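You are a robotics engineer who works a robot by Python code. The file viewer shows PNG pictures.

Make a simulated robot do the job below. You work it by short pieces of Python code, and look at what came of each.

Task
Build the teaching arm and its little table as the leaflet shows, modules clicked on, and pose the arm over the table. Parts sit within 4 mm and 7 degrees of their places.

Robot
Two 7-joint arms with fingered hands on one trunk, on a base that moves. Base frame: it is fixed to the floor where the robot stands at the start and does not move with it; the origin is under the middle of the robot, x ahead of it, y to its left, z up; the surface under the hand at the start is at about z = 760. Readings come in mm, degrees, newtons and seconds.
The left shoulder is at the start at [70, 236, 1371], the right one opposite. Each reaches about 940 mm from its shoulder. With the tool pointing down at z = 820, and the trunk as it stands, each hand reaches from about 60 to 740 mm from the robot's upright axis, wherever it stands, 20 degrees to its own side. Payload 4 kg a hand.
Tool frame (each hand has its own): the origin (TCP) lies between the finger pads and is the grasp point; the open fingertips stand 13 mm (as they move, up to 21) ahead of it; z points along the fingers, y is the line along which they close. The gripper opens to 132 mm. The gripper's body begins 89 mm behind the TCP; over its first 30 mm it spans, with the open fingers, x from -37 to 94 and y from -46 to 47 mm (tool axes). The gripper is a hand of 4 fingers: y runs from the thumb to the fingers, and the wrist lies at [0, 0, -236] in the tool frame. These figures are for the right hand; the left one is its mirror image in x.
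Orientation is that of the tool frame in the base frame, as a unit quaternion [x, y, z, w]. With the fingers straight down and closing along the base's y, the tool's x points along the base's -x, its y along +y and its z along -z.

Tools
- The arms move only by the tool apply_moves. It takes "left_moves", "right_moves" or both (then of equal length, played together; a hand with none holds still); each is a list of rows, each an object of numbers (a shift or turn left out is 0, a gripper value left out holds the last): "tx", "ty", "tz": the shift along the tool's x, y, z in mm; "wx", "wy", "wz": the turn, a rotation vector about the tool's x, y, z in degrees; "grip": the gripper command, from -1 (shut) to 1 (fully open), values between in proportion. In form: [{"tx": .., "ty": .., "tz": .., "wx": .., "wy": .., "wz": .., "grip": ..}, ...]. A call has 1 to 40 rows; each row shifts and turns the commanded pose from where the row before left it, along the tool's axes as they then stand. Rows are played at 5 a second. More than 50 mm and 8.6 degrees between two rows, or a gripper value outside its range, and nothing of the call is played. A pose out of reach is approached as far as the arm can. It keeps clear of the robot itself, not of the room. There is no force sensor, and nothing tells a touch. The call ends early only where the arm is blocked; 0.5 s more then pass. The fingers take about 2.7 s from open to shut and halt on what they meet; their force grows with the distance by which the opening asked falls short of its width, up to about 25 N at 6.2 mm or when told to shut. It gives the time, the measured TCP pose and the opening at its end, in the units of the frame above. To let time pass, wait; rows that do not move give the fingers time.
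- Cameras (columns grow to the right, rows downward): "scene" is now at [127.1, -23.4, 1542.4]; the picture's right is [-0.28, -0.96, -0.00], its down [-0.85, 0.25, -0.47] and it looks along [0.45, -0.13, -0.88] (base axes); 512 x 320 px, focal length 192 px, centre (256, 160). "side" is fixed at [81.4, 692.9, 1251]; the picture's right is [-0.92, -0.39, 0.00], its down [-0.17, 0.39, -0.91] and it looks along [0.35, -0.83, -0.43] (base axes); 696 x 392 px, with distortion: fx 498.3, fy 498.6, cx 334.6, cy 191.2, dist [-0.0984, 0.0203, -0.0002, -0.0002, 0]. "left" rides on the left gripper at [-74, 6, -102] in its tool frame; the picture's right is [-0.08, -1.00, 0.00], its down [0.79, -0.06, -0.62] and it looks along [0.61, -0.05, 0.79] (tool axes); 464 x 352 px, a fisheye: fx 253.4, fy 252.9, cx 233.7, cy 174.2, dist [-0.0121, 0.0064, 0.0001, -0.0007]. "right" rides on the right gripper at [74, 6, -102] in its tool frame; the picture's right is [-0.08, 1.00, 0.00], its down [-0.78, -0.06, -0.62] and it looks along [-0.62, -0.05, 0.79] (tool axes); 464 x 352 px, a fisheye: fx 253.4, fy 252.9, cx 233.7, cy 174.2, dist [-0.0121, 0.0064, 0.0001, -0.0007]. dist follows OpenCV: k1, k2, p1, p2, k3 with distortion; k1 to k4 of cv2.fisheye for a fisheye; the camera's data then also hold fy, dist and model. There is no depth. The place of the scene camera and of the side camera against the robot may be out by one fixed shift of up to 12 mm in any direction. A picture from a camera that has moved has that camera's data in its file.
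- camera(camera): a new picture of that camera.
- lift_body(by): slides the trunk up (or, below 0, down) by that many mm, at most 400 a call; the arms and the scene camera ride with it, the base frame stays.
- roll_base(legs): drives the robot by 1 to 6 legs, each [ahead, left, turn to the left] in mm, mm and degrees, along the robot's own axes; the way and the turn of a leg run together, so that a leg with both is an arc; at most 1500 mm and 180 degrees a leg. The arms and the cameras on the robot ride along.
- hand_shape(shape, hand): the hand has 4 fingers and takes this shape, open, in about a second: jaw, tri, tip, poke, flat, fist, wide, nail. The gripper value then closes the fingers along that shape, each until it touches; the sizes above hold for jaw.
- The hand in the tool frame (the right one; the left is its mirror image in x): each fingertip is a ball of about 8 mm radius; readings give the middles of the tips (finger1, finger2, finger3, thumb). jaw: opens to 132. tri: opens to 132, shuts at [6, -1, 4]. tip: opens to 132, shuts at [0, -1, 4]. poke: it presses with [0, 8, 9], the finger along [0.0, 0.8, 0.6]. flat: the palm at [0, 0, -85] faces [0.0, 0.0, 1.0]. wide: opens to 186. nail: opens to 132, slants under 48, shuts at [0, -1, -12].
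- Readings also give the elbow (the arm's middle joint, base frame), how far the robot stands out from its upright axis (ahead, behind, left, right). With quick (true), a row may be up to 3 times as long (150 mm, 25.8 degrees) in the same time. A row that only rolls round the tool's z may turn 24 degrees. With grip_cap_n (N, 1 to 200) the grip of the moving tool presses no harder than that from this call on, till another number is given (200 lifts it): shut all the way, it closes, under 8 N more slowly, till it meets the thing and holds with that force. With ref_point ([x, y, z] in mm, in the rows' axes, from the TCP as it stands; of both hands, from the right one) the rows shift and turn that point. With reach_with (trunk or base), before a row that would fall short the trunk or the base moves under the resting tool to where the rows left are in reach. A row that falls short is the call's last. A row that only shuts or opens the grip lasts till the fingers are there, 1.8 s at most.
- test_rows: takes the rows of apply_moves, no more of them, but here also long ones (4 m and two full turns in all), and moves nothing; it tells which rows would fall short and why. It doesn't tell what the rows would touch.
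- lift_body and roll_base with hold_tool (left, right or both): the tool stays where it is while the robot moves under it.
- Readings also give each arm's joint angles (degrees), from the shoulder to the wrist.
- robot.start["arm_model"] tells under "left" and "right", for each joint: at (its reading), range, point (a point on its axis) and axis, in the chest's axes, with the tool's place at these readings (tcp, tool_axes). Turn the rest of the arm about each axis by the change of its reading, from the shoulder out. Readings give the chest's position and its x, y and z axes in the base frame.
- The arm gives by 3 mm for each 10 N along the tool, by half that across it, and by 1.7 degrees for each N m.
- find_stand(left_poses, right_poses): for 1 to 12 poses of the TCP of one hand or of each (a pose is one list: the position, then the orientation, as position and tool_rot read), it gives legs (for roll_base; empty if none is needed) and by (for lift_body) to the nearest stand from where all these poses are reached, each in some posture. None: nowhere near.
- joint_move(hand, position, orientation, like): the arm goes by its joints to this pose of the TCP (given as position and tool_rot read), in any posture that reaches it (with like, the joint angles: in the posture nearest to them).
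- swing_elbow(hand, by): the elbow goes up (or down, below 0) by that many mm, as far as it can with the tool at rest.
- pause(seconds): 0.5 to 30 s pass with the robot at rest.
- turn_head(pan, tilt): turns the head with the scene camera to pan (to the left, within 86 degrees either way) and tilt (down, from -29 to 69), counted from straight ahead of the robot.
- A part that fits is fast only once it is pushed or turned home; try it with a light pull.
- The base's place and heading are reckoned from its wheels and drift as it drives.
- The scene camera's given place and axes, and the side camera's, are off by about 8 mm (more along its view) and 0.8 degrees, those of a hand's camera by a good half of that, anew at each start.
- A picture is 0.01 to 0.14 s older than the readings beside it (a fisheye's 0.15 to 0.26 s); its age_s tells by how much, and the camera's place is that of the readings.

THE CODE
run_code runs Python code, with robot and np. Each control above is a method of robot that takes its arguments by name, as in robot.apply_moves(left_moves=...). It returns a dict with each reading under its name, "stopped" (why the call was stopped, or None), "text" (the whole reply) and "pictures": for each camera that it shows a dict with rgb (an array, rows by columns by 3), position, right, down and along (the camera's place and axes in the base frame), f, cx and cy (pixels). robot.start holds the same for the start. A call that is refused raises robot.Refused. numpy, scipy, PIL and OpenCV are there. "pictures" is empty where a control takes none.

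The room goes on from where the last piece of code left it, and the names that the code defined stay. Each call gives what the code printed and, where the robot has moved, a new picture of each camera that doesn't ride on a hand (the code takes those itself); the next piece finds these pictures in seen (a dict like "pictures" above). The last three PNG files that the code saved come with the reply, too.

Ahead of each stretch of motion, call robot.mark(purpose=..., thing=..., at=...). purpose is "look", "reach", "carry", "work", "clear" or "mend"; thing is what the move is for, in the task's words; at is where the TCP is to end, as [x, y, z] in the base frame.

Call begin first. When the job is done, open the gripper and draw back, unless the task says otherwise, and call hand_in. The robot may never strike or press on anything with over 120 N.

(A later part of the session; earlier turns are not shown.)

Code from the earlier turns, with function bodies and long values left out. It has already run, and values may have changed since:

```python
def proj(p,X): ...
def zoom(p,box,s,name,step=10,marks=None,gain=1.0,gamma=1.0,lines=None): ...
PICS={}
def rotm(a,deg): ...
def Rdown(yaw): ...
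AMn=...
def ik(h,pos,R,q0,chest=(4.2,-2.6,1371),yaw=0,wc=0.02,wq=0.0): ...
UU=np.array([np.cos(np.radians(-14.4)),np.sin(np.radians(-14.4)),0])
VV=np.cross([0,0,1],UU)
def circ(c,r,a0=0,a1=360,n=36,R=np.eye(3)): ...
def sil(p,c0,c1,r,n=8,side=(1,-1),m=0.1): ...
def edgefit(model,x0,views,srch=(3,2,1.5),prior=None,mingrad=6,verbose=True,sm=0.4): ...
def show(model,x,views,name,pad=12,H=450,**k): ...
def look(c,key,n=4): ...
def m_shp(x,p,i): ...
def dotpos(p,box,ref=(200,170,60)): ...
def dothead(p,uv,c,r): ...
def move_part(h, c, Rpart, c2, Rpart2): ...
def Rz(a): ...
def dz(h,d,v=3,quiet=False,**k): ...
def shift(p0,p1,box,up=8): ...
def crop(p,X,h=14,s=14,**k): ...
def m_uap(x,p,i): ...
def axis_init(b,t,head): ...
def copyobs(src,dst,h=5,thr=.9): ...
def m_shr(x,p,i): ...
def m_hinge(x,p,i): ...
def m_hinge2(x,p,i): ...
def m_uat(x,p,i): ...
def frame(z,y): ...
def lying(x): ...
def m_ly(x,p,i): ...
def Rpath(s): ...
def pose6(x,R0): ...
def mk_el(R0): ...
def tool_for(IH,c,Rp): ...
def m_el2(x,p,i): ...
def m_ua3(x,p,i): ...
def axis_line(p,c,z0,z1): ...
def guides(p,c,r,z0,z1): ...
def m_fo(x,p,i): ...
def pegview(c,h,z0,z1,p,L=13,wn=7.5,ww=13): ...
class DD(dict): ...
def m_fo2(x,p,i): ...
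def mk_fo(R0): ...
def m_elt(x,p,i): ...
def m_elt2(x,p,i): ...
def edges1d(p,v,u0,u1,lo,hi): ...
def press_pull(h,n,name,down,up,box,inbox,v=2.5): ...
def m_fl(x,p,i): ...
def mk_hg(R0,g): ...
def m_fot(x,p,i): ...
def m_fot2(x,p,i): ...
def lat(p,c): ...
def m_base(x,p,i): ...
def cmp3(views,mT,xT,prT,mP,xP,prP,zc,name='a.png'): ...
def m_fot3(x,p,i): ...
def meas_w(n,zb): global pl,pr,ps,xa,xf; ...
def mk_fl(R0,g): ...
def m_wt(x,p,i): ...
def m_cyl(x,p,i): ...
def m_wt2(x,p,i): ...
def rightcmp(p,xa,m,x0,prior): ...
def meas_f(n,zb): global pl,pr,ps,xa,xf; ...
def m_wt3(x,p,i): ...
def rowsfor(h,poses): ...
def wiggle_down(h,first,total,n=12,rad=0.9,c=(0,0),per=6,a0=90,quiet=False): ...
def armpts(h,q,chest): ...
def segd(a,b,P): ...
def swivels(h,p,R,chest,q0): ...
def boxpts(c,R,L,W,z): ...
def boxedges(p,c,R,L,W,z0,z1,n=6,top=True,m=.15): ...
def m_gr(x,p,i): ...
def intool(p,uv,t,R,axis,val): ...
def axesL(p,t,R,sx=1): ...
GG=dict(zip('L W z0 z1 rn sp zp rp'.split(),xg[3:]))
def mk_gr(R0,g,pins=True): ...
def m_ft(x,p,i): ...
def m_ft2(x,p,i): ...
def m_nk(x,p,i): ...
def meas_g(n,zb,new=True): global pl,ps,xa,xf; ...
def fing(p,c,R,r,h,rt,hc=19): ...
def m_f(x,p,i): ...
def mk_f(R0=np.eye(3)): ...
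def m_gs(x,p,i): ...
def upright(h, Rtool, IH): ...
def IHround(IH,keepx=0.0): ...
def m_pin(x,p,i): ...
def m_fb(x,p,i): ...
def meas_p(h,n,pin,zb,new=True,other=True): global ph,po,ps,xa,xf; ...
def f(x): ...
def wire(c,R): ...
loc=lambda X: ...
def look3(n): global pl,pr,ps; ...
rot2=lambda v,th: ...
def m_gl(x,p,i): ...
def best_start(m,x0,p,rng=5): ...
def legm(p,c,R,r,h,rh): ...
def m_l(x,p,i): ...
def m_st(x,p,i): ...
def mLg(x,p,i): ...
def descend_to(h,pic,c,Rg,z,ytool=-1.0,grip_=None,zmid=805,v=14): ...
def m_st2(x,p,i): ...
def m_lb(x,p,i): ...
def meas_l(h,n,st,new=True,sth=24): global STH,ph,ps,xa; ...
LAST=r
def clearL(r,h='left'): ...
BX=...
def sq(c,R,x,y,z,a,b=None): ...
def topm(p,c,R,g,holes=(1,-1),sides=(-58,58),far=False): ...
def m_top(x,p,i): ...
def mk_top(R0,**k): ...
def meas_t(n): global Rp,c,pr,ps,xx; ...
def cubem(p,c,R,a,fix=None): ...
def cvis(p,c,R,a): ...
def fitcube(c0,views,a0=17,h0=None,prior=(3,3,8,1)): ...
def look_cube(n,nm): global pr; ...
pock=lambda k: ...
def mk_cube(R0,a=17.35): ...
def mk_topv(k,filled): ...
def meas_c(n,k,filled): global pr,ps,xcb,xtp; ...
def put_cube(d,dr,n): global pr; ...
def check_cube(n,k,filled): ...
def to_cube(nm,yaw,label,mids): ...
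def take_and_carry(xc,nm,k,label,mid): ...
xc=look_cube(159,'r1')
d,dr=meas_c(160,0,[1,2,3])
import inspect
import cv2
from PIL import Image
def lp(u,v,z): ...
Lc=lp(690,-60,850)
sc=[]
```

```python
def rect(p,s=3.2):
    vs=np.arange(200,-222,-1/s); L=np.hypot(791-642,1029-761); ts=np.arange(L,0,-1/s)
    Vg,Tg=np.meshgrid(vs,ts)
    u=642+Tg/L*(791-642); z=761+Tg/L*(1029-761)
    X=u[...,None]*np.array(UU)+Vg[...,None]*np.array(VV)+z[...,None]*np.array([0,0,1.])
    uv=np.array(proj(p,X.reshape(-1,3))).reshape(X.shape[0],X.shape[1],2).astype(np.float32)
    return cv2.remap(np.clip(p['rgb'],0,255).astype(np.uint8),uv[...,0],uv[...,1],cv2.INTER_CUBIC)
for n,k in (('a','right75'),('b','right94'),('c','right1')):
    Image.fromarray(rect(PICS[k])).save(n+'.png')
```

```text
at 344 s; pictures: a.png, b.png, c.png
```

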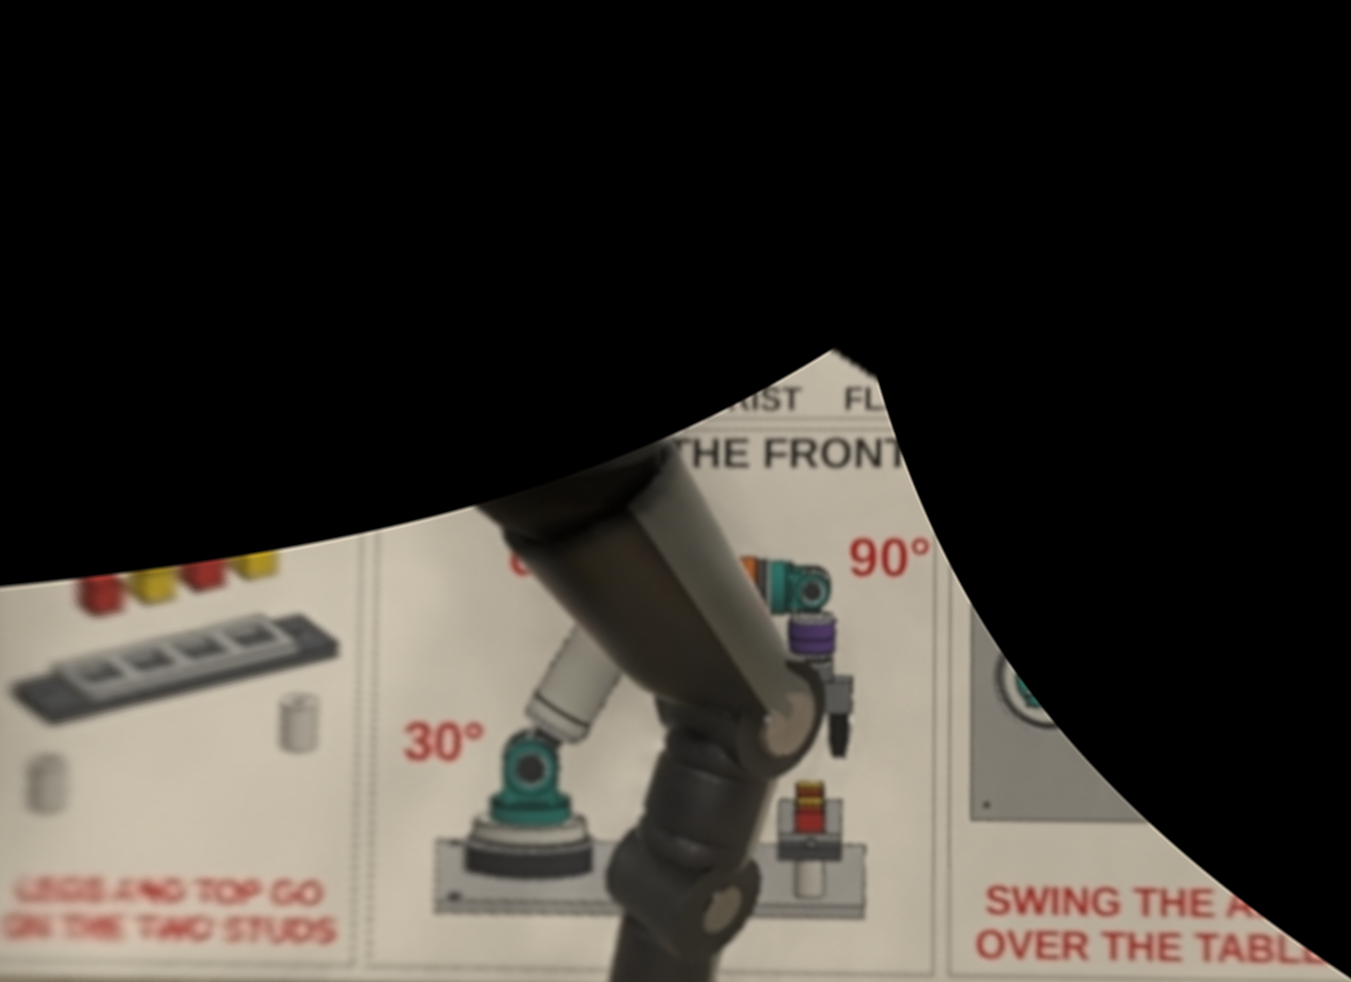

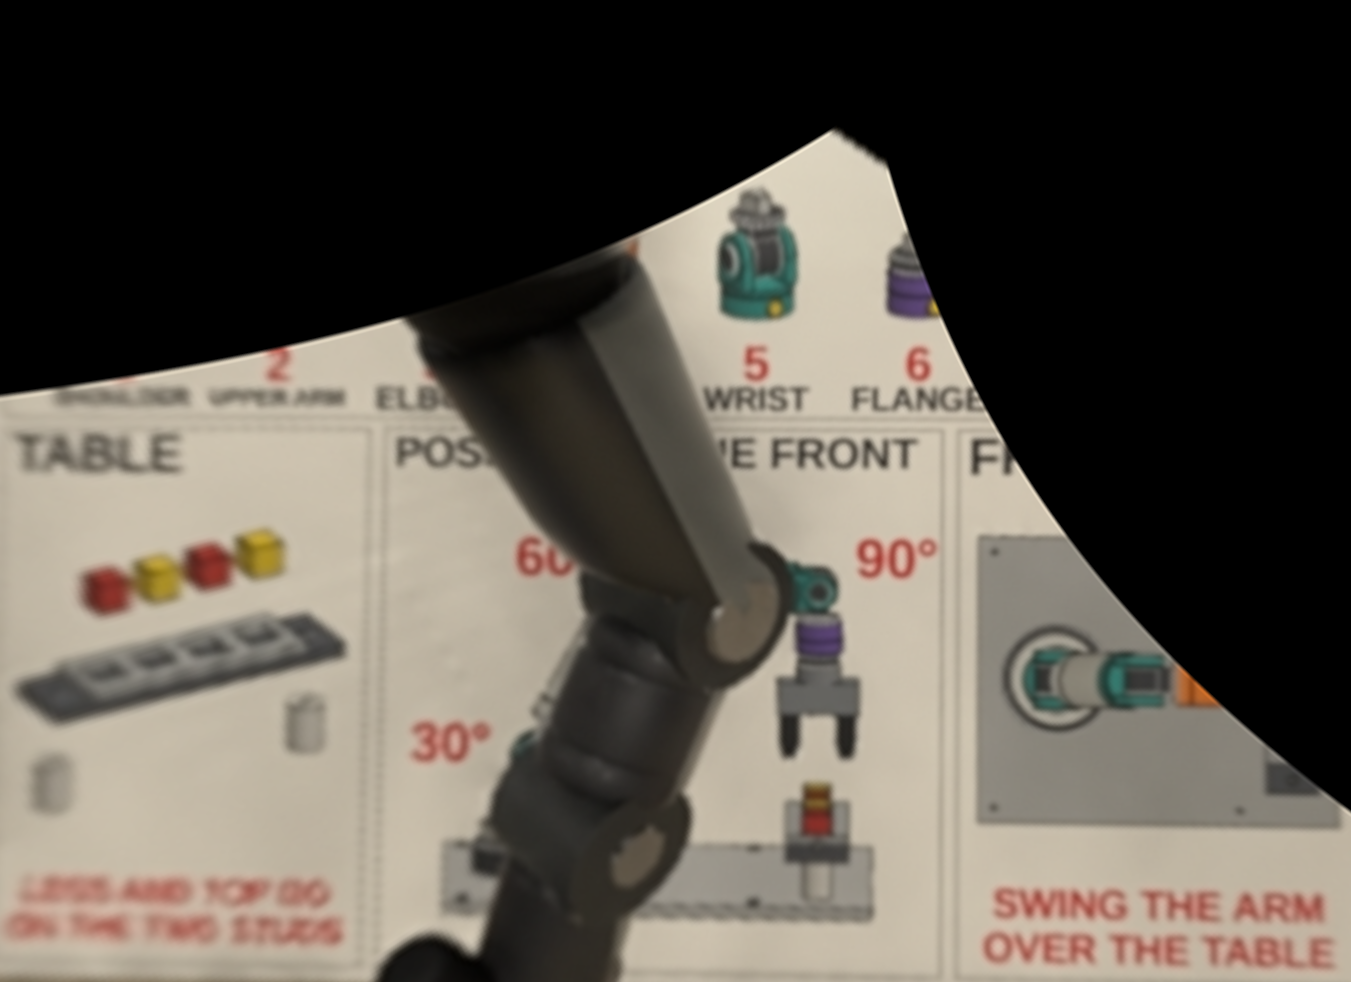

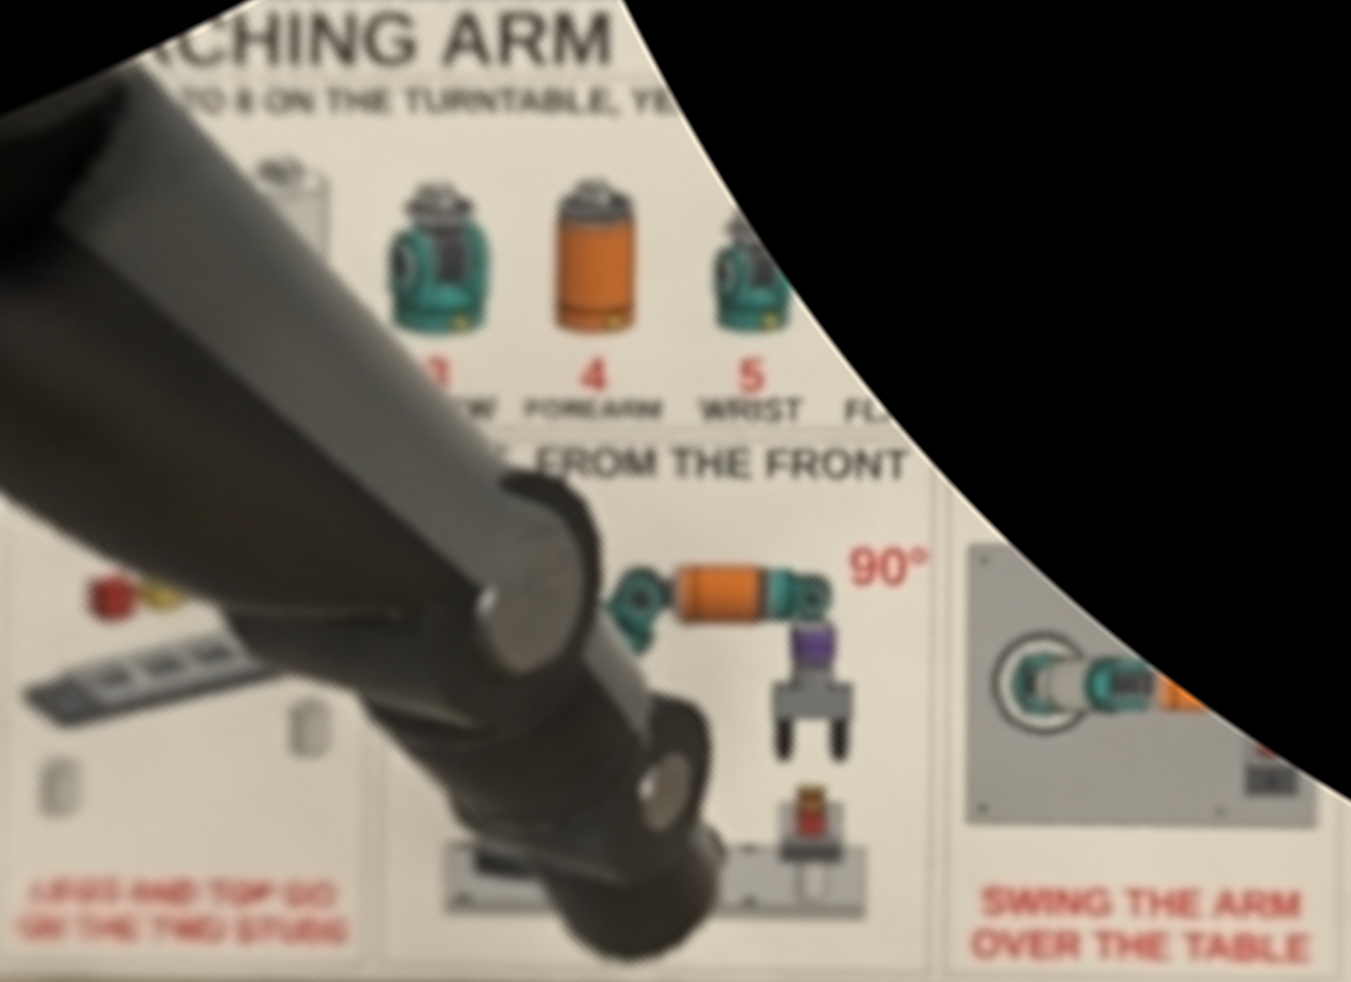

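```python
best=[]
Lc=lp(690,-160,840)
for k,p in PICS.items():
    uv=np.array(proj(p,Lc)).ravel(); H,W=p['rgb'].shape[:2]; d=np.linalg.norm(Lc-np.array(p['position']))
    if 20<uv[0]<W-20 and 20<uv[1]<H-20 and np.dot(Lc-np.array(p['position']),p['along'])>0:
        c=np.dot(np.array(p['position'])-Lc,lp(-0.87,0,0.48))/d; best.append((round(p['f']/d*np.sqrt(max(c,0)),2),k))
best.sort(reverse=True); print(best[:12])
ims=[rect(PICS[k],2.2)[250:,500:] for _,k in best[:6]]
Image.fromarray(np.vstack([np.hstack(ims[:3]),np.hstack(ims[3:6])])).save('a.png')
zoom(PICS['side162'],(140,0,280,300),4,'b.png')
print(BX)
```

```text
[(np.float64(1.07), 'right151'), (np.float64(0.65), 'right150'), (np.float64(0.65), 'right149'), (np.float64(0.64), 'right148'), (np.float64(0.62), 'right154'), (np.float64(0.62), 'right153'), (np.float64(0.62), 'right152'), (np.float64(0.61), 'right142'), (np.float64(0.61), 'right141'), (np.float64(0.6), 'right144'), (np.float64(0.6), 'right143'), (np.float64(0.59), 'right158')]
{'shoulder': (200, 222, 238, 258), 'upper': (198, 175, 230, 220), 'elbow': (192, 145, 226, 178), 'fore': (188, 106, 220, 146), 'wrist': (186, 78, 215, 104), 'flange': (186, 54, 208, 70)}
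at 344 s; pictures: a.png, b.png
```

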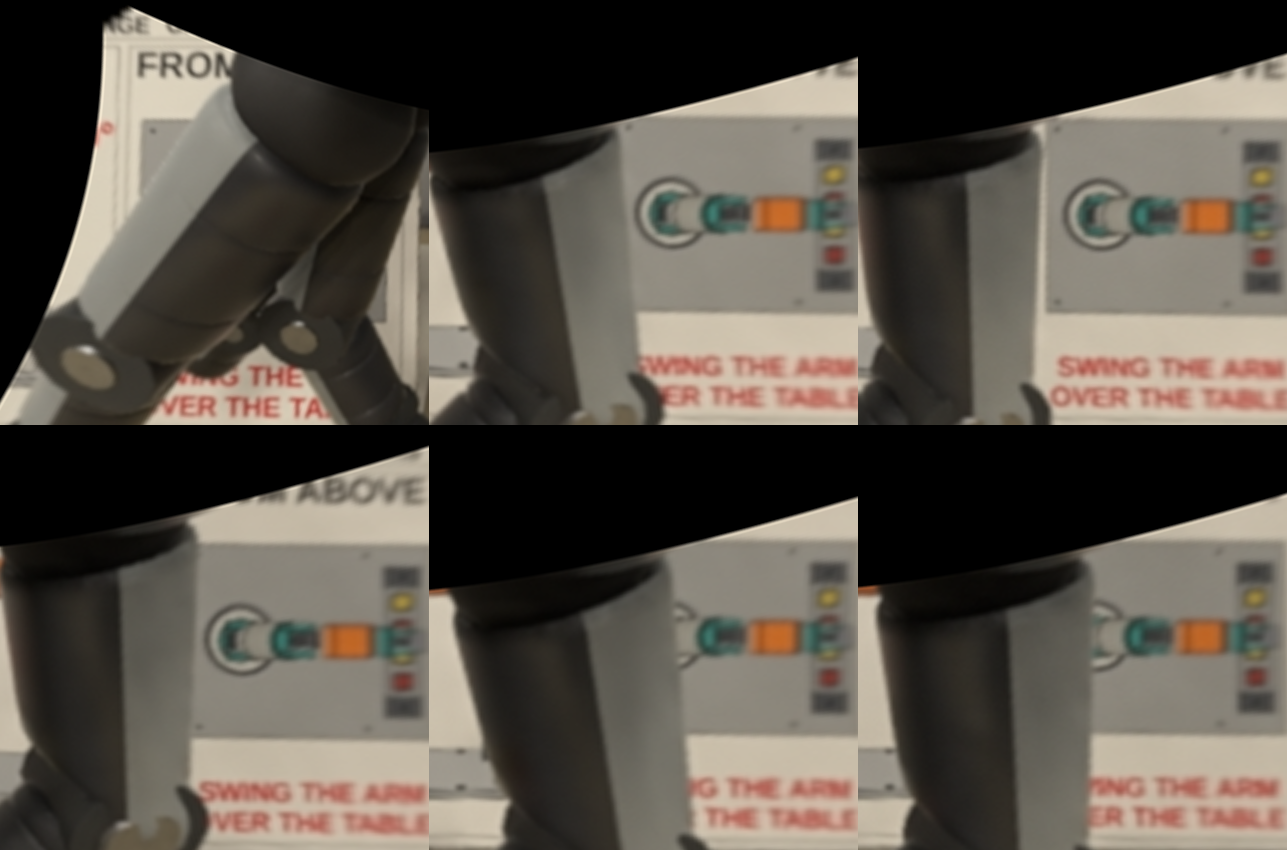

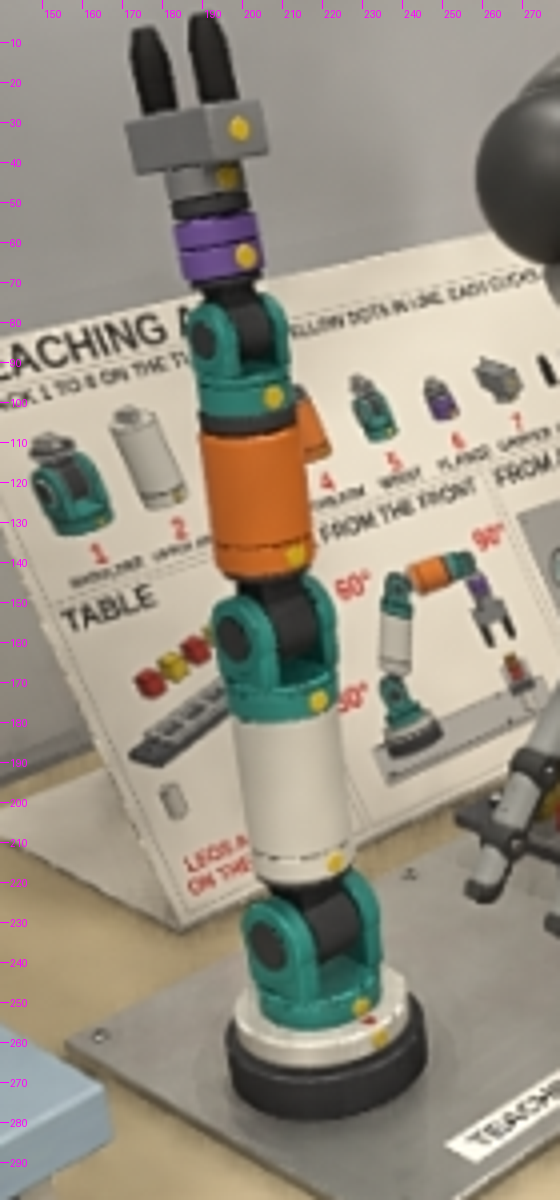

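```python
pl=look('left','left163'); ps=look('side','side163',8); pc=look('scene','scene163')
Image.fromarray(np.clip(pl['rgb'],0,255).astype(np.uint8)).resize((464*3,352*3),Image.BICUBIC).save('a.png')
print(LAST['text'])
print(GG, AMn['right']['rg'])
```

```text
time: 343.9
left_position: [591.0, 401.0, 1059.4]
left_tool_rot: [-0.518, 0.856, -0.001, -0.002]
left_gripper_width: 36.1
left_shape: tip
left_fingertips: [[-23.1, 101.6, -11.6], [-0.6, 25.5, 5.1], [23.2, 100.9, -9.9], [-0.4, -28.1, 3.9]]
left_joint angles: [97.1, 70.0, -107.5, 109.8, -79.0, -1.3, -78.3]
left_elbow: [357.9, 550.3, 1427.8]
right_position: [440.7, -49.7, 816.9]
right_tool_rot: [0.133, 0.991, 0.002, 0.0]
right_gripper_width: 31.4
right_shape: tip
right_fingertips: [[23.0, 99.3, -9.9], [0.0, 25.0, 4.8], [-22.4, 101.0, -11.5], [0.3, -25.1, 4.1]]
right_joint angles: [53.1, 20.1, -104.6, 101.8, -68.6, -39.6, 93.9]
right_elbow: [471.9, -326.6, 1212.5]
right joints allow a turn about the tool's z of: [90.0, -290.0]
trunk travel left (down, up): [-900.0, 40.0]
robot x, y, heading: [139.8, 3.9, -0.0]
stands out: [517.0, 288.0, 629.0, 392.0]
chest position: [143.6, 2.0, 1421.3]
chest axes: [[1.0, -0.0005, -0.003], [0.0005, 1.0, -0.0014], [0.003, 0.0014, 1.0]]
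head pan, tilt: [-16.5, 62.0]
{'L': np.float64(51.19860062440838), 'W': np.float64(23.23682423960644), 'z0': np.float64(10.759594300729315), 'z1': np.float64(29.045109798610767), 'rn': np.float64(14.23252544465069), 'sp': np.float64(36.11765434922684), 'zp': np.float64(36.32007632363316), 'rp': np.float64(2.6779565554180826)} [[ -66.  170.]
 [ -23.  147.]
 [-147.  147.]
 [   2.  144.]
 [ -84.   84.]
 [-115.  115.]
 [-172.  172.]]
at 344 s; pictures: a.png
```

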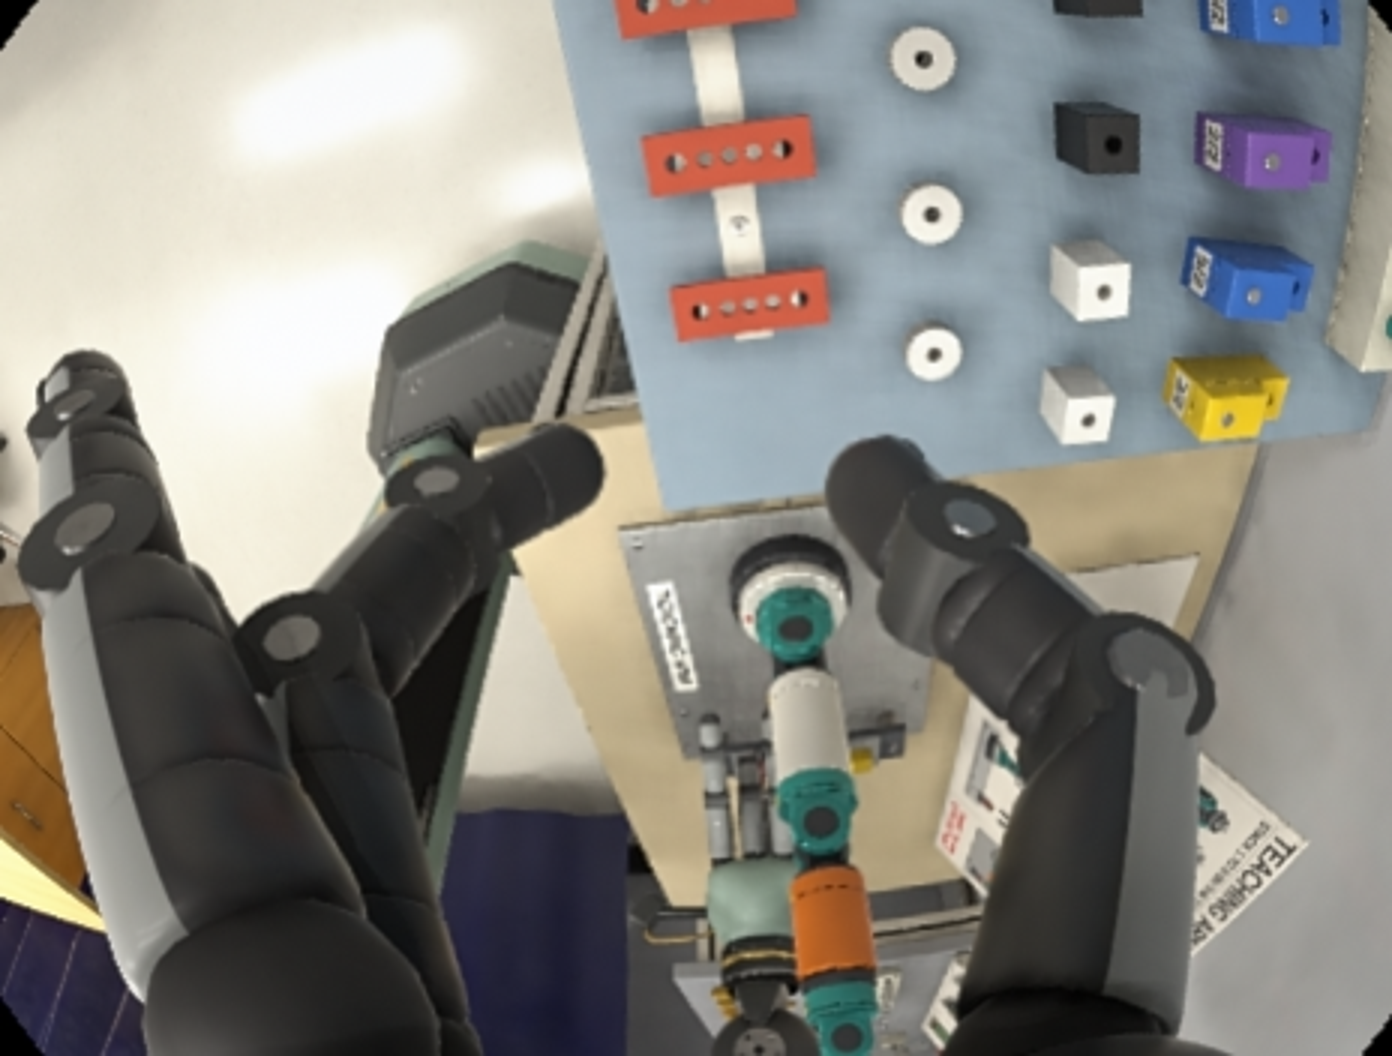

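```python
GA=dict(zs=839.5,L1=131.,L2=110.5,Lg=51.3,ru=21.5,rf=18.5,rl=14.6,ws=25.,we=22.,ww=18.,ds=7.5,de=7.5,dw=6.)
def chain(x,G=None):
    G=G or GA
    cx,cy,psi,ts,te,tw,r1,r2=x[:8]
    R0=Rz(psi); S=np.array([cx,cy,G['zs']]); R1=R0@rotm([0,1,0],ts); E=S+R1[:,2]*G['L1']; R2=R1@rotm([0,1,0],te); W=E+R2[:,2]*G['L2']
    R3=R2@Rz(r1); R4=R3@rotm([0,1,0],tw); Gp=W+R4[:,2]*G['Lg']; R5=R4@Rz(r2)
    return dict(S=S,E=E,W=W,G=Gp,R0=R0,R1=R1,R2=R2,R3=R3,R4=R4,R5=R5)
def feats(x,p,G=None):
    G=G or GA; c=chain(x,G); F={}
    for n,P,R,w,d in (('ds',c['S'],c['R0'],G['ws'],G['ds']),('de',c['E'],c['R1'],G['we'],G['de']),('dw',c['W'],c['R3'],G['ww'],G['dw'])):
        s=np.sign((p['position']-P)@R[:,1]); F[n]=[circ(P+s*w*R[:,1],d,0,360,16,R@rotm([1,0,0],90))]
    F['up']=sil(p,c['S']+c['R1'][:,2]*38,c['S']+c['R1'][:,2]*95,G['ru'],10)
    F['fo']=sil(p,c['E']+c['R2'][:,2]*32,c['E']+c['R2'][:,2]*76,G['rf'],10)
    F['fl']=sil(p,c['W']+c['R4'][:,2]*24,c['W']+c['R4'][:,2]*44,G['rl'],5)
    F['bl']=boxedges(p,c['G'],c['R5'],GG['L'],GG['W'],GG['z0'],GG['z1'],top=False)
    F['fi']=[]
    for s in (1,-1):
        q=c['G']+c['R5'][:,0]*s*GG['sp']/2; F['fi']+=sil(p,q+c['R5'][:,2]*32,q+c['R5'][:,2]*47,G.get('rb',5.5),5)
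    return F
def mk(sel,free,x0,G0=None):
    names=['cx','cy','psi','ts','te','tw','r1','r2']
    def unpack(v):
        x=np.array(x0,float); G=dict(G0 or GA)
        for n,a in zip(free,v):
            if n in names: x[names.index(n)]=a
            else: G[n]=a
        return x,G
    def m(v,p,i):
        x,G=unpack(v); F=feats(x,p,G); return [e for n in sel[i] for e in F[n]]
    v0=[x0[names.index(n)] if n in names else (G0 or GA)[n] for n in free]
    return m,np.array(v0,float),unpack
GA['rb']=5.5
XA=np.array([531,109.3,165.1,-0.3,-0.3,-7.5,0,0.])
m,v0,un=mk([['ds','de','dw','up','fo','fl','bl','fi'],['ds','de','dw','up','fo']],['cx'],XA)
show(m,v0,[ps,pl],'a.png',H=1200)
```

```text
at 344 s; pictures: a.png
```

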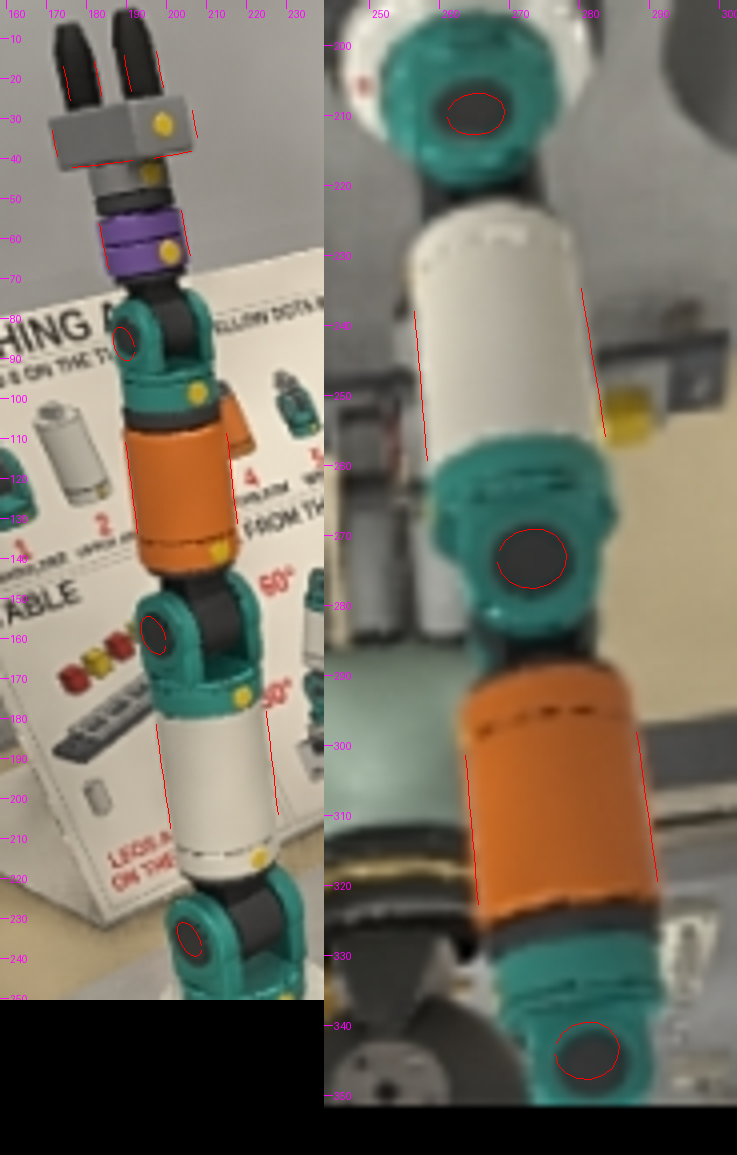

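```python
SELA=[['ds','de','dw','up','fo','fl','bl','fi'],['ds','de','dw','up','fo']]
free=['cx','cy','ts','te','tw','zs','L1','L2','Lg','ru','rf','rl','ws','we','ww','ds','de','dw','rb']
GA.update(ds=8.8,de=7.7,ru=20.5,rb=6)
m,v0,un=mk(SELA,free,XA)
v=edgefit(m,v0,[ps,pl],srch=(2,1.5,1.2),prior=[3,3,2,2,5,3,3,3,3,3,3,3,4,4,4,2,2,2,2])
print(dict(zip(free,np.round(v,2).tolist())))
XA1,GA1=un(v)
show(m,v,[ps,pl],'a.png',H=1200)
for n,b in BX.items():
    try: print(n,dotpos(ps,b))
    except Exception as e: print(n,e)
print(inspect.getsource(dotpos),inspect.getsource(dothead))
```

```text
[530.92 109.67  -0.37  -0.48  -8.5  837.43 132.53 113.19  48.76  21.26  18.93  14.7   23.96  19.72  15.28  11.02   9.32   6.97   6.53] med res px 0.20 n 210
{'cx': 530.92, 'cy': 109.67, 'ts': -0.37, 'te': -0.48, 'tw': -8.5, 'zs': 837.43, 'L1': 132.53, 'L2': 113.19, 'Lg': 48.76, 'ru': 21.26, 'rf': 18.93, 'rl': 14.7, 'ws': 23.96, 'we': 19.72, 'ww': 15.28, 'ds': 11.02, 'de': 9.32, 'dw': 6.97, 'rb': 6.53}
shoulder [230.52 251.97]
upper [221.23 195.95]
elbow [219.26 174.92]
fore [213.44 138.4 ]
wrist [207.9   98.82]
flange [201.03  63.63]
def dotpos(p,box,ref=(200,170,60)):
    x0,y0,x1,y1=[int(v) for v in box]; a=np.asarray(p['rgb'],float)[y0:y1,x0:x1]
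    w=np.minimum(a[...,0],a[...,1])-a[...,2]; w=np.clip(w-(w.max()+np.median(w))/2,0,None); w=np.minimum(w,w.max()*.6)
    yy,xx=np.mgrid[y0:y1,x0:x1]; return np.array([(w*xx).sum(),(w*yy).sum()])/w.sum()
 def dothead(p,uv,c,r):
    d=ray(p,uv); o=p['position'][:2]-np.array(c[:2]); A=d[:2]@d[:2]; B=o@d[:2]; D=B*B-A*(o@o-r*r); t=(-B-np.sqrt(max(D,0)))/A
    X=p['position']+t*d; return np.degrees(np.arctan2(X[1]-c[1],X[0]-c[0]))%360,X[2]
at 344 s; pictures: a.png
```

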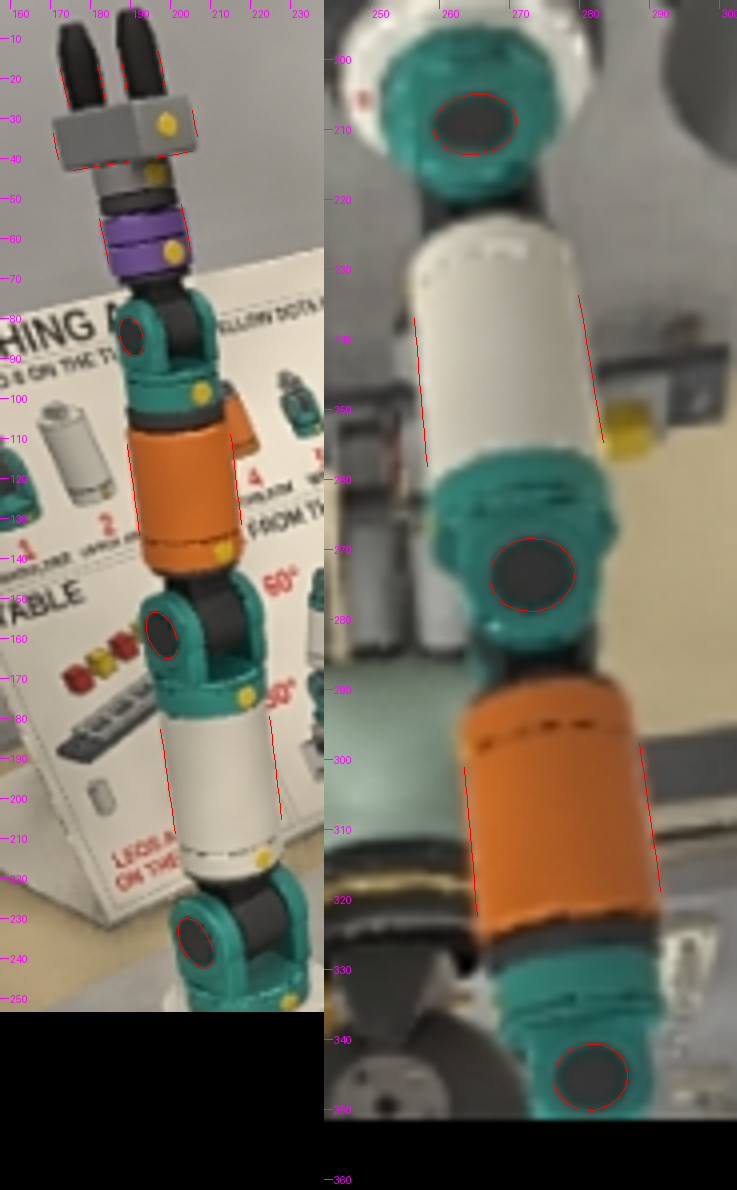

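```python
GA.update(GA1); XA=XA1.copy()
def spheres(pl_,r,step=6):
    o=[]
    for a,b in zip(pl_[:-1],pl_[1:]):
        a=np.array(a,float); b=np.array(b,float); n=max(2,int(np.linalg.norm(b-a)/step)+1)
        o+=[np.r_[a+(b-a)*s,r] for s in np.linspace(0,1,n)]
    return o
def handS(w):
    y=w/2+9
    H={}
    H['thumb']=spheres([(0,-y,4),(0,-y-16,-12)],8.5)+spheres([(0,-y-16,-12),(0,-y-34,-42),(0,-35,-90)],12)
    H['finger']=spheres([(0,y,5),(0,y+16,-10)],8.5)+spheres([(0,y+16,-10),(0,y+32,-42),(0,35,-90)],12)
    H['spare']=sum([spheres([(s*23,101,-11),(s*23,70,-50),(s*23,35,-90)],11) for s in(1,-1)],[])
    H['palm']=[np.r_[x,y_,z,12] for x in(-28,-14,0,14,28) for y_ in(-34,-17,0,17,34) for z in(-97,-112,-126)]
    H['cam']=[np.r_[x,y_,z,14] for x in(60,80) for y_ in(-8,6,20) for z in(-105,-118)]+[np.r_[-45,y_,z,12] for y_ in(-10,10) for z in(-110,-125)]
    H['wrist']=spheres([(0,0,-160),(0,0,-236)],48,12)
    return {k:np.array(v) for k,v in H.items()}
def modelS(x):
    c=chain(x); M={}
    M['base']=spheres([c['S']-[0,0,50],c['S']-[0,0,45]],45)+spheres([c['S']-[0,0,25],c['S']],27)
    M['upper']=spheres([c['S']+c['R1'][:,2]*35,c['E']-c['R1'][:,2]*15],22)+spheres([c['E'],c['E']+[0,0,.1]],21)
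    M['fore']=spheres([c['E']+c['R2'][:,2]*30,c['W']-c['R2'][:,2]*15],19)+spheres([c['W'],c['W']+[0,0,.1]],17)
    M['flange']=spheres([c['W']+c['R4'][:,2]*25,c['G']],14.7)
    R=c['R5']; M['block']=spheres([c['G']+R@[-15,0,20],c['G']+R@[15,0,20]],11.6)
    M['black']=sum([spheres([c['G']+R@[s*18,0,32],c['G']+R@[s*18,0,53]],6.5) for s in(1,-1)],[])
    return {k:np.array(v) for k,v in M.items()}
def clr(T,x,w,q=None,n=3,h='right'):
    H={k:np.c_[T[0]+v[:,:3]@T[1].T,v[:,3]] for k,v in handS(w).items()}; M=modelS(x); o=[]
    if q is not None:
        S_,E_,W_,_=armpts(h,q,tuple(LAST['chest position'])); H['forearm']=np.array(spheres([E_,W_],58,15)); H['uparm']=np.array(spheres([S_,E_],65,15))
    for a,A in H.items():
        for b,B in M.items():
            d=np.linalg.norm(A[:,None,:3]-B[None,:,:3],axis=2)-A[:,None,3]-B[None,:,3]; o.append((round(float(d.min()),1),a,b))
    o.sort(); return o[:n]
AH=165.1; FA=Rz(AH)[:,0]; LB=-Rz(AH)[:,1]; AX=np.array([XA[0],XA[1],0])
def ab(a,b,z): return AX+FA*a+LB*b+[0,0,z]
def Rp(fwd,psi=AH): return rotm(Rz(psi)[:,1],fwd)@Rdown(psi-180)
PP=np.array([13,0,19.9])
def p1pose(x,fwd,pp=PP):
    c=chain(x); R=Rp(fwd,x[2]); return c['G']+c['R5']@pp-R[:,2]*4.5,R
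def st(te,tw,ts=None):
    x=XA.copy(); x[4]=te; x[5]=tw
    if ts is not None: x[3]=ts
    return x
q=np.array(LAST['right_joint angles']); ch=tuple(LAST['chest position'])
for te,tw,f in[(-.5,-8.5,-5),(0,15,0),(20,35,8),(45,55,15),(60,70,20),(60,90,20),(60,90,30),(25,90,15)]:
    x=st(te,tw); T=p1pose(x,f); q,e1,e2=ik('right',T[0],T[1],q,ch)
    print(te,tw,f,T[0].round(),np.round(q),round(e1,1),round(e2,1),[v.round() for v in armpts('right',q,ch)[1:3]],clr(T,x,23,q,5))
```

```text
-0.5 -8.5 -5 [ 532.  109. 1157.] [ 117.   -5. -109.  100.  -61.   27.  122.] 0.0 0.0 [array([ 520., -171., 1567.]), array([ 552.,  104., 1393.])] [(0.5, 'finger', 'block'), (0.5, 'thumb', 'block'), (7.9, 'finger', 'flange'), (8.5, 'thumb', 'flange'), (9.1, 'thumb', 'black')]
0 15 0 [ 504.  117. 1151.] [ 118.   -8. -107.  106.  -62.   21.  130.] 0.0 0.0 [array([ 513., -151., 1573.]), array([ 504.,  117., 1387.])] [(0.5, 'finger', 'block'), (0.5, 'thumb', 'block'), (7.9, 'finger', 'flange'), (8.4, 'thumb', 'flange'), (9.1, 'thumb', 'black')]
20 35 8 [ 433.  136. 1110.] [ 115.  -20. -104.  112.  -67.    9.  146.] 0.1 0.1 [array([ 499.,  -84., 1548.]), array([ 402.,  144., 1344.])] [(0.5, 'finger', 'block'), (0.5, 'thumb', 'block'), (8.1, 'finger', 'flange'), (8.3, 'thumb', 'flange'), (9.2, 'thumb', 'black')]
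45 55 15 [ 390.  147. 1031.] [  89.  -22. -105.  110.  -83.  -14.  147.] 11.3 6.4 [array([ 519.,  -73., 1408.]), array([ 356.,  135., 1263.])] [(0.5, 'finger', 'block'), (0.6, 'thumb', 'block'), (8.0, 'thumb', 'flange'), (8.4, 'finger', 'flange'), (9.3, 'finger', 'black')]
60 70 20 [393. 146. 978.] [  80.  -22. -111.  106.  -83.  -25.  144.] 14.9 9.1 [array([ 513.,  -75., 1356.]), array([ 350.,  129., 1205.])] [(0.5, 'finger', 'block'), (0.6, 'thumb', 'block'), (7.9, 'thumb', 'flange'), (8.5, 'finger', 'flange'), (9.1, 'finger', 'black')]
60 90 20 [413. 141. 966.] [  79.  -22. -113.  103.  -83.  -26.  142.] 11.1 6.9 [array([ 512.,  -75., 1350.]), array([ 360.,  132., 1192.])] [(0.5, 'finger', 'block'), (0.5, 'thumb', 'block'), (7.8, 'thumb', 'flange'), (8.6, 'finger', 'flange'), (9.1, 'finger', 'black')]
60 90 30 [412. 141. 965.] [  79.  -22. -115.  105.  -83.  -32.  144.] 21.9 13.9 [array([ 512.,  -75., 1349.]), array([ 351.,  118., 1183.])] [(0.5, 'finger', 'block'), (0.5, 'thumb', 'block'), (7.9, 'thumb', 'flange'), (8.5, 'finger', 'flange'), (9.1, 'finger', 'black')]
25 90 15 [ 430.  137. 1037.] [  92.  -22. -106.  107.  -83.  -12.  144.] 4.3 2.5 [array([ 520.,  -74., 1426.]), array([ 380.,  141., 1267.])] [(0.5, 'finger', 'block'), (0.6, 'thumb', 'block'), (7.9, 'thumb', 'flange'), (8.4, 'finger', 'flange'), (9.2, 'finger', 'black')]
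at 344 s; pictures: none, as the robot has not moved
```

```python
states=[(-.5,-8.5,0),(0,15,.1),(20,35,.3),(45,55,.6),(60,70,.85),(60,90,1)]
rng=np.random.default_rng(0)
def pathq(h,Ts,ch,ntry=10):
    rg=AMn[h]['rg']; best=None
    for k in range(ntry):
        q=np.array(LAST[h+'_joint angles']) if k==0 else rg.mean(1)+(rg[:,1]-rg[:,0])*(rng.random(7)-.5)*.8
        Q=[];E=0;m=99
        for T in Ts:
            q,e1,e2=ik(h,T[0],T[1],q,ch); Q.append(q); E=max(E,e1+e2); m=min(m,np.min(np.minimum(q-rg[:,0],rg[:,1]-q)))
        jump=np.abs(np.diff(Q,axis=0)).max() if len(Q)>1 else 0
        sc=m-E*5-(30 if jump>70 else 0)
        if best is None or sc>best[0]+.5: best=(sc,E,m,Q,k)
    return best
for h in('right','left'):
  for dx in(0,-130):
    c2=(ch[0]+dx,ch[1],ch[2])
    for flip in(0,180):
        for f0,f1 in((-5,15),(0,35)):
            Ts=[]
            for te,tw,s in states:
                T=p1pose(st(te,tw),f0+(f1-f0)*s); Ts.append((T[0],T[1]@Rz(flip)))
            b=pathq(h,Ts,c2,6); print(h,dx,flip,f1,'err %.1f margin %.0f'%(b[1],b[2]),b[4],np.round(b[3][0]),np.round(b[3][-1]))
```

```text
right 0 0 15 err 9.9 margin 1 0 [ 117.   -5. -109.  100.  -61.   27.  122.] [  79.  -22. -112.  101.  -83.  -23.  140.]
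right 0 0 35 err 44.9 margin 1 0 [ 118.   -7. -109.  103.  -62.   23.  125.] [  79.  -22. -117.  106.  -83.  -35.  145.]
right 0 180 15 err 73.3 margin 1 0 [   9.  -14.  -42.  119.    0. -114.  149.] [  25.   -2.  -90.  106.   28. -114.  168.]
right 0 180 35 err 44.9 margin 1 3 [ 119.   -7. -110.  103.  -61.   23.  -54.] [  79.  -22. -117.  106.  -83.  -35.  -35.]
right -130 0 15 err 0.2 margin 3 0 [ 113.  -12. -119.   71.  -64.   37.   99.] [  85.  -20. -115.   85.  -74.  -15.  121.]
right -130 0 35 err 17.4 margin 1 0 [ 114.  -11. -117.   75.  -65.   31.  102.] [  80.  -22. -117.   89.  -83.  -35.  131.]
right -130 180 15 err 60.2 margin 1 0 [  32.  -22.  -30.   88.    5. -114.  137.] [  29.   -6.  -78.   91.   42. -108.  141.]
right -130 180 35 err 17.4 margin 1 3 [ 114.  -11. -117.   75.  -64.   31.  -78.] [  80.  -22. -117.   89.  -83.  -35.  -49.]
left 0 0 15 err 30.1 margin 1 0 [ 122.   25. -118.  125.  -63.   21.  -98.] [  85.   22. -130.  142.  -69.  -50.  -79.]
left 0 0 35 err 59.9 margin 1 0 [ 122.   27. -117.  129.  -63.   15.  -96.] [  56.   40. -118.  143.  -65.  -90. -106.]
left 0 180 15 err 30.1 margin 1 0 [ 122.   25. -118.  125.  -63.   21.   82.] [  85.   22. -130.  142.  -69.  -50.  101.]
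left 0 180 35 err 59.9 margin 1 0 [ 122.   27. -117.  129.  -63.   15.   84.] [  56.   40. -118.  143.  -65.  -90.   74.]
left -130 0 15 err 0.1 margin 12 0 [ 119.   17. -124.   96.  -65.   29. -119.] [  82.   38. -114.  126.  -63.  -35. -113.]
left -130 0 35 err 0.3 margin 4 0 [ 119.   20. -122.  102.  -64.   22. -116.] [  71.   50. -121.  133.  -23.  -65. -150.]
left -130 180 15 err 0.1 margin 12 0 [ 118.   17. -124.   96.  -65.   29.   61.] [  82.   38. -113.  126.  -64.  -35.   67.]
left -130 180 35 err 0.2 margin 4 0 [ 118.   21. -122.  102.  -64.   22.   64.] [ 17.  55. -64. 133. -19. -67.  -9.]
at 344 s; pictures: none, as the robot has not moved
```

```python
rg=AMn['right']['rg']
def mg(q): return round(float(np.min(np.minimum(q-rg[:,0],rg[:,1]-q))),1)
for f in(0,-8,-15):
    q=np.array(LAST['right_joint angles'])
    for te,tw in[(-.5,-8.5),(0,15),(10,40),(18,65),(18,90)]:
        x=st(te,tw); T=p1pose(x,f); q,e1,e2=ik('right',T[0],T[1],q,ch)
        print(te,tw,f,T[0].round(),np.round(q),round(e1,1),round(e2,1),mg(q),clr(T,x,23,q,4)[2:])
def full(psi,ts,te,tw=90):
    x=XA.copy(); x[2:6]=psi,ts,te,tw; return x
def p2pose(x,fwd,pt='W'):
    c=chain(x); R=Rp(fwd,x[2]); return c[pt]-R[:,2]*4.5,R
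for psi,ts,te,f in[(165.1,0,18,-8),(180,0,35,-5),(205,0,50,0),(230,15,55,0),(255,30,60,0)]:
    x=full(psi,ts,te); T=p2pose(x,f); q,e1,e2=ik('right',T[0],T[1],q,ch)
    print(psi,ts,te,f,T[0].round(),np.round(q),round(e1,1),round(e2,1),mg(q),clr(T,x,30.5,q,4))
for psi,ts,te,f in[(255,0,60,0),(255,30,60,0)]:
    x=full(psi,ts,te); T=p2pose(x,f,'E'); q,e1,e2=ik('right',T[0],T[1],q,ch)
    print(psi,ts,te,f,T[0].round(),np.round(q),round(e1,1),round(e2,1),mg(q),clr(T,x,39.5,q,6))
```

```text
-0.5 -8.5 0 [ 532.  109. 1157.] [ 118.   -7. -109.  103.  -62.   23.  125.] 0.0 0.0 16.2 [(7.8, 'finger', 'flange'), (8.5, 'thumb', 'flange')]
0 15 0 [ 504.  117. 1151.] [ 118.   -8. -107.  106.  -62.   21.  130.] 0.0 0.0 14.7 [(7.9, 'finger', 'flange'), (8.4, 'thumb', 'flange')]
10 40 0 [ 455.  130. 1121.] [ 113.  -13. -105.  109.  -63.   15.  137.] 0.0 0.0 10.5 [(8.1, 'finger', 'flange'), (8.2, 'thumb', 'flange')]
18 65 0 [ 431.  136. 1078.] [ 106.  -16. -106.  109.  -66.    8.  139.] 0.1 0.0 7.3 [(8.0, 'thumb', 'flange'), (8.4, 'finger', 'flange')]
18 90 0 [ 439.  134. 1049.] [ 100.  -15. -109.  106.  -67.    4.  136.] 0.1 0.0 7.5 [(7.9, 'thumb', 'flange'), (8.5, 'finger', 'flange')]
-0.5 -8.5 -8 [ 532.  109. 1157.] [ 116.   -4. -110.   99.  -60.   29.  120.] 0.0 0.0 18.7 [(7.9, 'finger', 'flange'), (8.5, 'thumb', 'flange')]
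0 15 -8 [ 504.  117. 1151.] [ 115.   -5. -108.  102.  -60.   27.  125.] 0.0 0.0 17.7 [(8.0, 'finger', 'flange'), (8.4, 'thumb', 'flange')]
10 40 -8 [ 455.  130. 1121.] [ 110.   -8. -106.  106.  -61.   20.  132.] 0.0 0.0 14.6 [(8.2, 'finger', 'flange'), (8.2, 'thumb', 'flange')]
18 65 -8 [ 432.  136. 1078.] [ 103.  -11. -106.  106.  -63.   13.  133.] 0.0 0.0 12.0 [(8.0, 'thumb', 'flange'), (8.4, 'finger', 'flange')]
18 90 -8 [ 440.  134. 1049.] [  98.  -11. -108.  104.  -64.   10.  129.] 0.0 0.0 12.1 [(7.9, 'thumb', 'flange'), (8.5, 'finger', 'flange')]
-0.5 -8.5 -15 [ 533.  109. 1157.] [ 113.   -3. -110.   95.  -60.   35.  116.] 0.0 0.0 20.1 [(7.9, 'finger', 'flange'), (8.5, 'thumb', 'flange')]
0 15 -15 [ 505.  117. 1151.] [ 112.   -3. -108.   99.  -59.   32.  121.] 0.0 0.0 19.7 [(8.0, 'finger', 'flange'), (8.4, 'thumb', 'flange')]
10 40 -15 [ 456.  130. 1120.] [ 107.   -6. -106.  104.  -60.   25.  127.] 0.0 0.0 17.4 [(8.1, 'thumb', 'flange'), (8.2, 'finger', 'flange')]
18 65 -15 [ 432.  136. 1078.] [ 100.   -8. -107.  104.  -61.   18.  128.] 0.0 0.0 15.3 [(7.9, 'thumb', 'flange'), (8.4, 'finger', 'flange')]
18 90 -15 [ 440.  134. 1049.] [  96.   -8. -108.  101.  -62.   15.  124.] 0.0 0.0 15.3 [(7.8, 'thumb', 'flange'), (8.5, 'finger', 'flange')]
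165.1 0 18 -8 [ 498.  119. 1082.] [ 104.   -7. -110.  100.  -62.   17.  123.] 0.0 0.0 16.1 [(-1.2, 'finger', 'fore'), (-1.2, 'thumb', 'fore'), (11.5, 'finger', 'flange'), (11.8, 'thumb', 'flange')]
180 0 35 -5 [ 466.  110. 1067.] [ 104.   -9. -110.  106.  -63.   12.  114.] 0.0 0.0 13.9 [(-1.2, 'finger', 'fore'), (-1.2, 'thumb', 'fore'), (11.4, 'finger', 'flange'), (11.9, 'thumb', 'flange')]
205 0 50 0 [ 452.   73. 1047.] [ 103.   -7. -112.  116.  -63.    2.   95.] 0.0 0.0 16.2 [(-1.2, 'finger', 'fore'), (-1.2, 'thumb', 'fore'), (11.4, 'finger', 'flange'), (11.9, 'thumb', 'flange')]
230 15 55 0 [ 440.    2. 1009.] [  98.    2. -118.  124.  -63.   -8.   68.] 0.0 0.0 19.8 [(-1.2, 'finger', 'fore'), (-1.2, 'thumb', 'fore'), (11.3, 'finger', 'flange'), (12.0, 'thumb', 'flange')]
255 30 60 0 [484. -64. 957.] [  88.   17. -120.  119.  -64.  -16.   24.] 0.0 0.0 20.3 [(-1.2, 'finger', 'fore'), (-1.2, 'thumb', 'fore'), (11.3, 'finger', 'flange'), (12.0, 'thumb', 'flange')]
255 0 60 0 [531. 110. 974.] [  89.   -9. -114.   91.  -66.   -1.   25.] 0.0 0.0 13.7 [(-0.7, 'finger', 'upper'), (-0.7, 'thumb', 'upper'), (13.9, 'thumb', 'fore'), (14.2, 'finger', 'fore'), (25.1, 'cam', 'fore'), (42.9, 'palm', 'fore')]
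255 30 60 0 [514.  46. 957.] [  88.   -0. -117.  102.  -64.   -7.   26.] 0.0 0.0 20.1 [(-0.7, 'finger', 'upper'), (-0.7, 'thumb', 'upper'), (14.1, 'finger', 'fore'), (14.1, 'thumb', 'fore'), (58.9, 'spare', 'fore'), (59.5, 'spare', 'upper')]
at 344 s; pictures: none, as the robot has not moved
```

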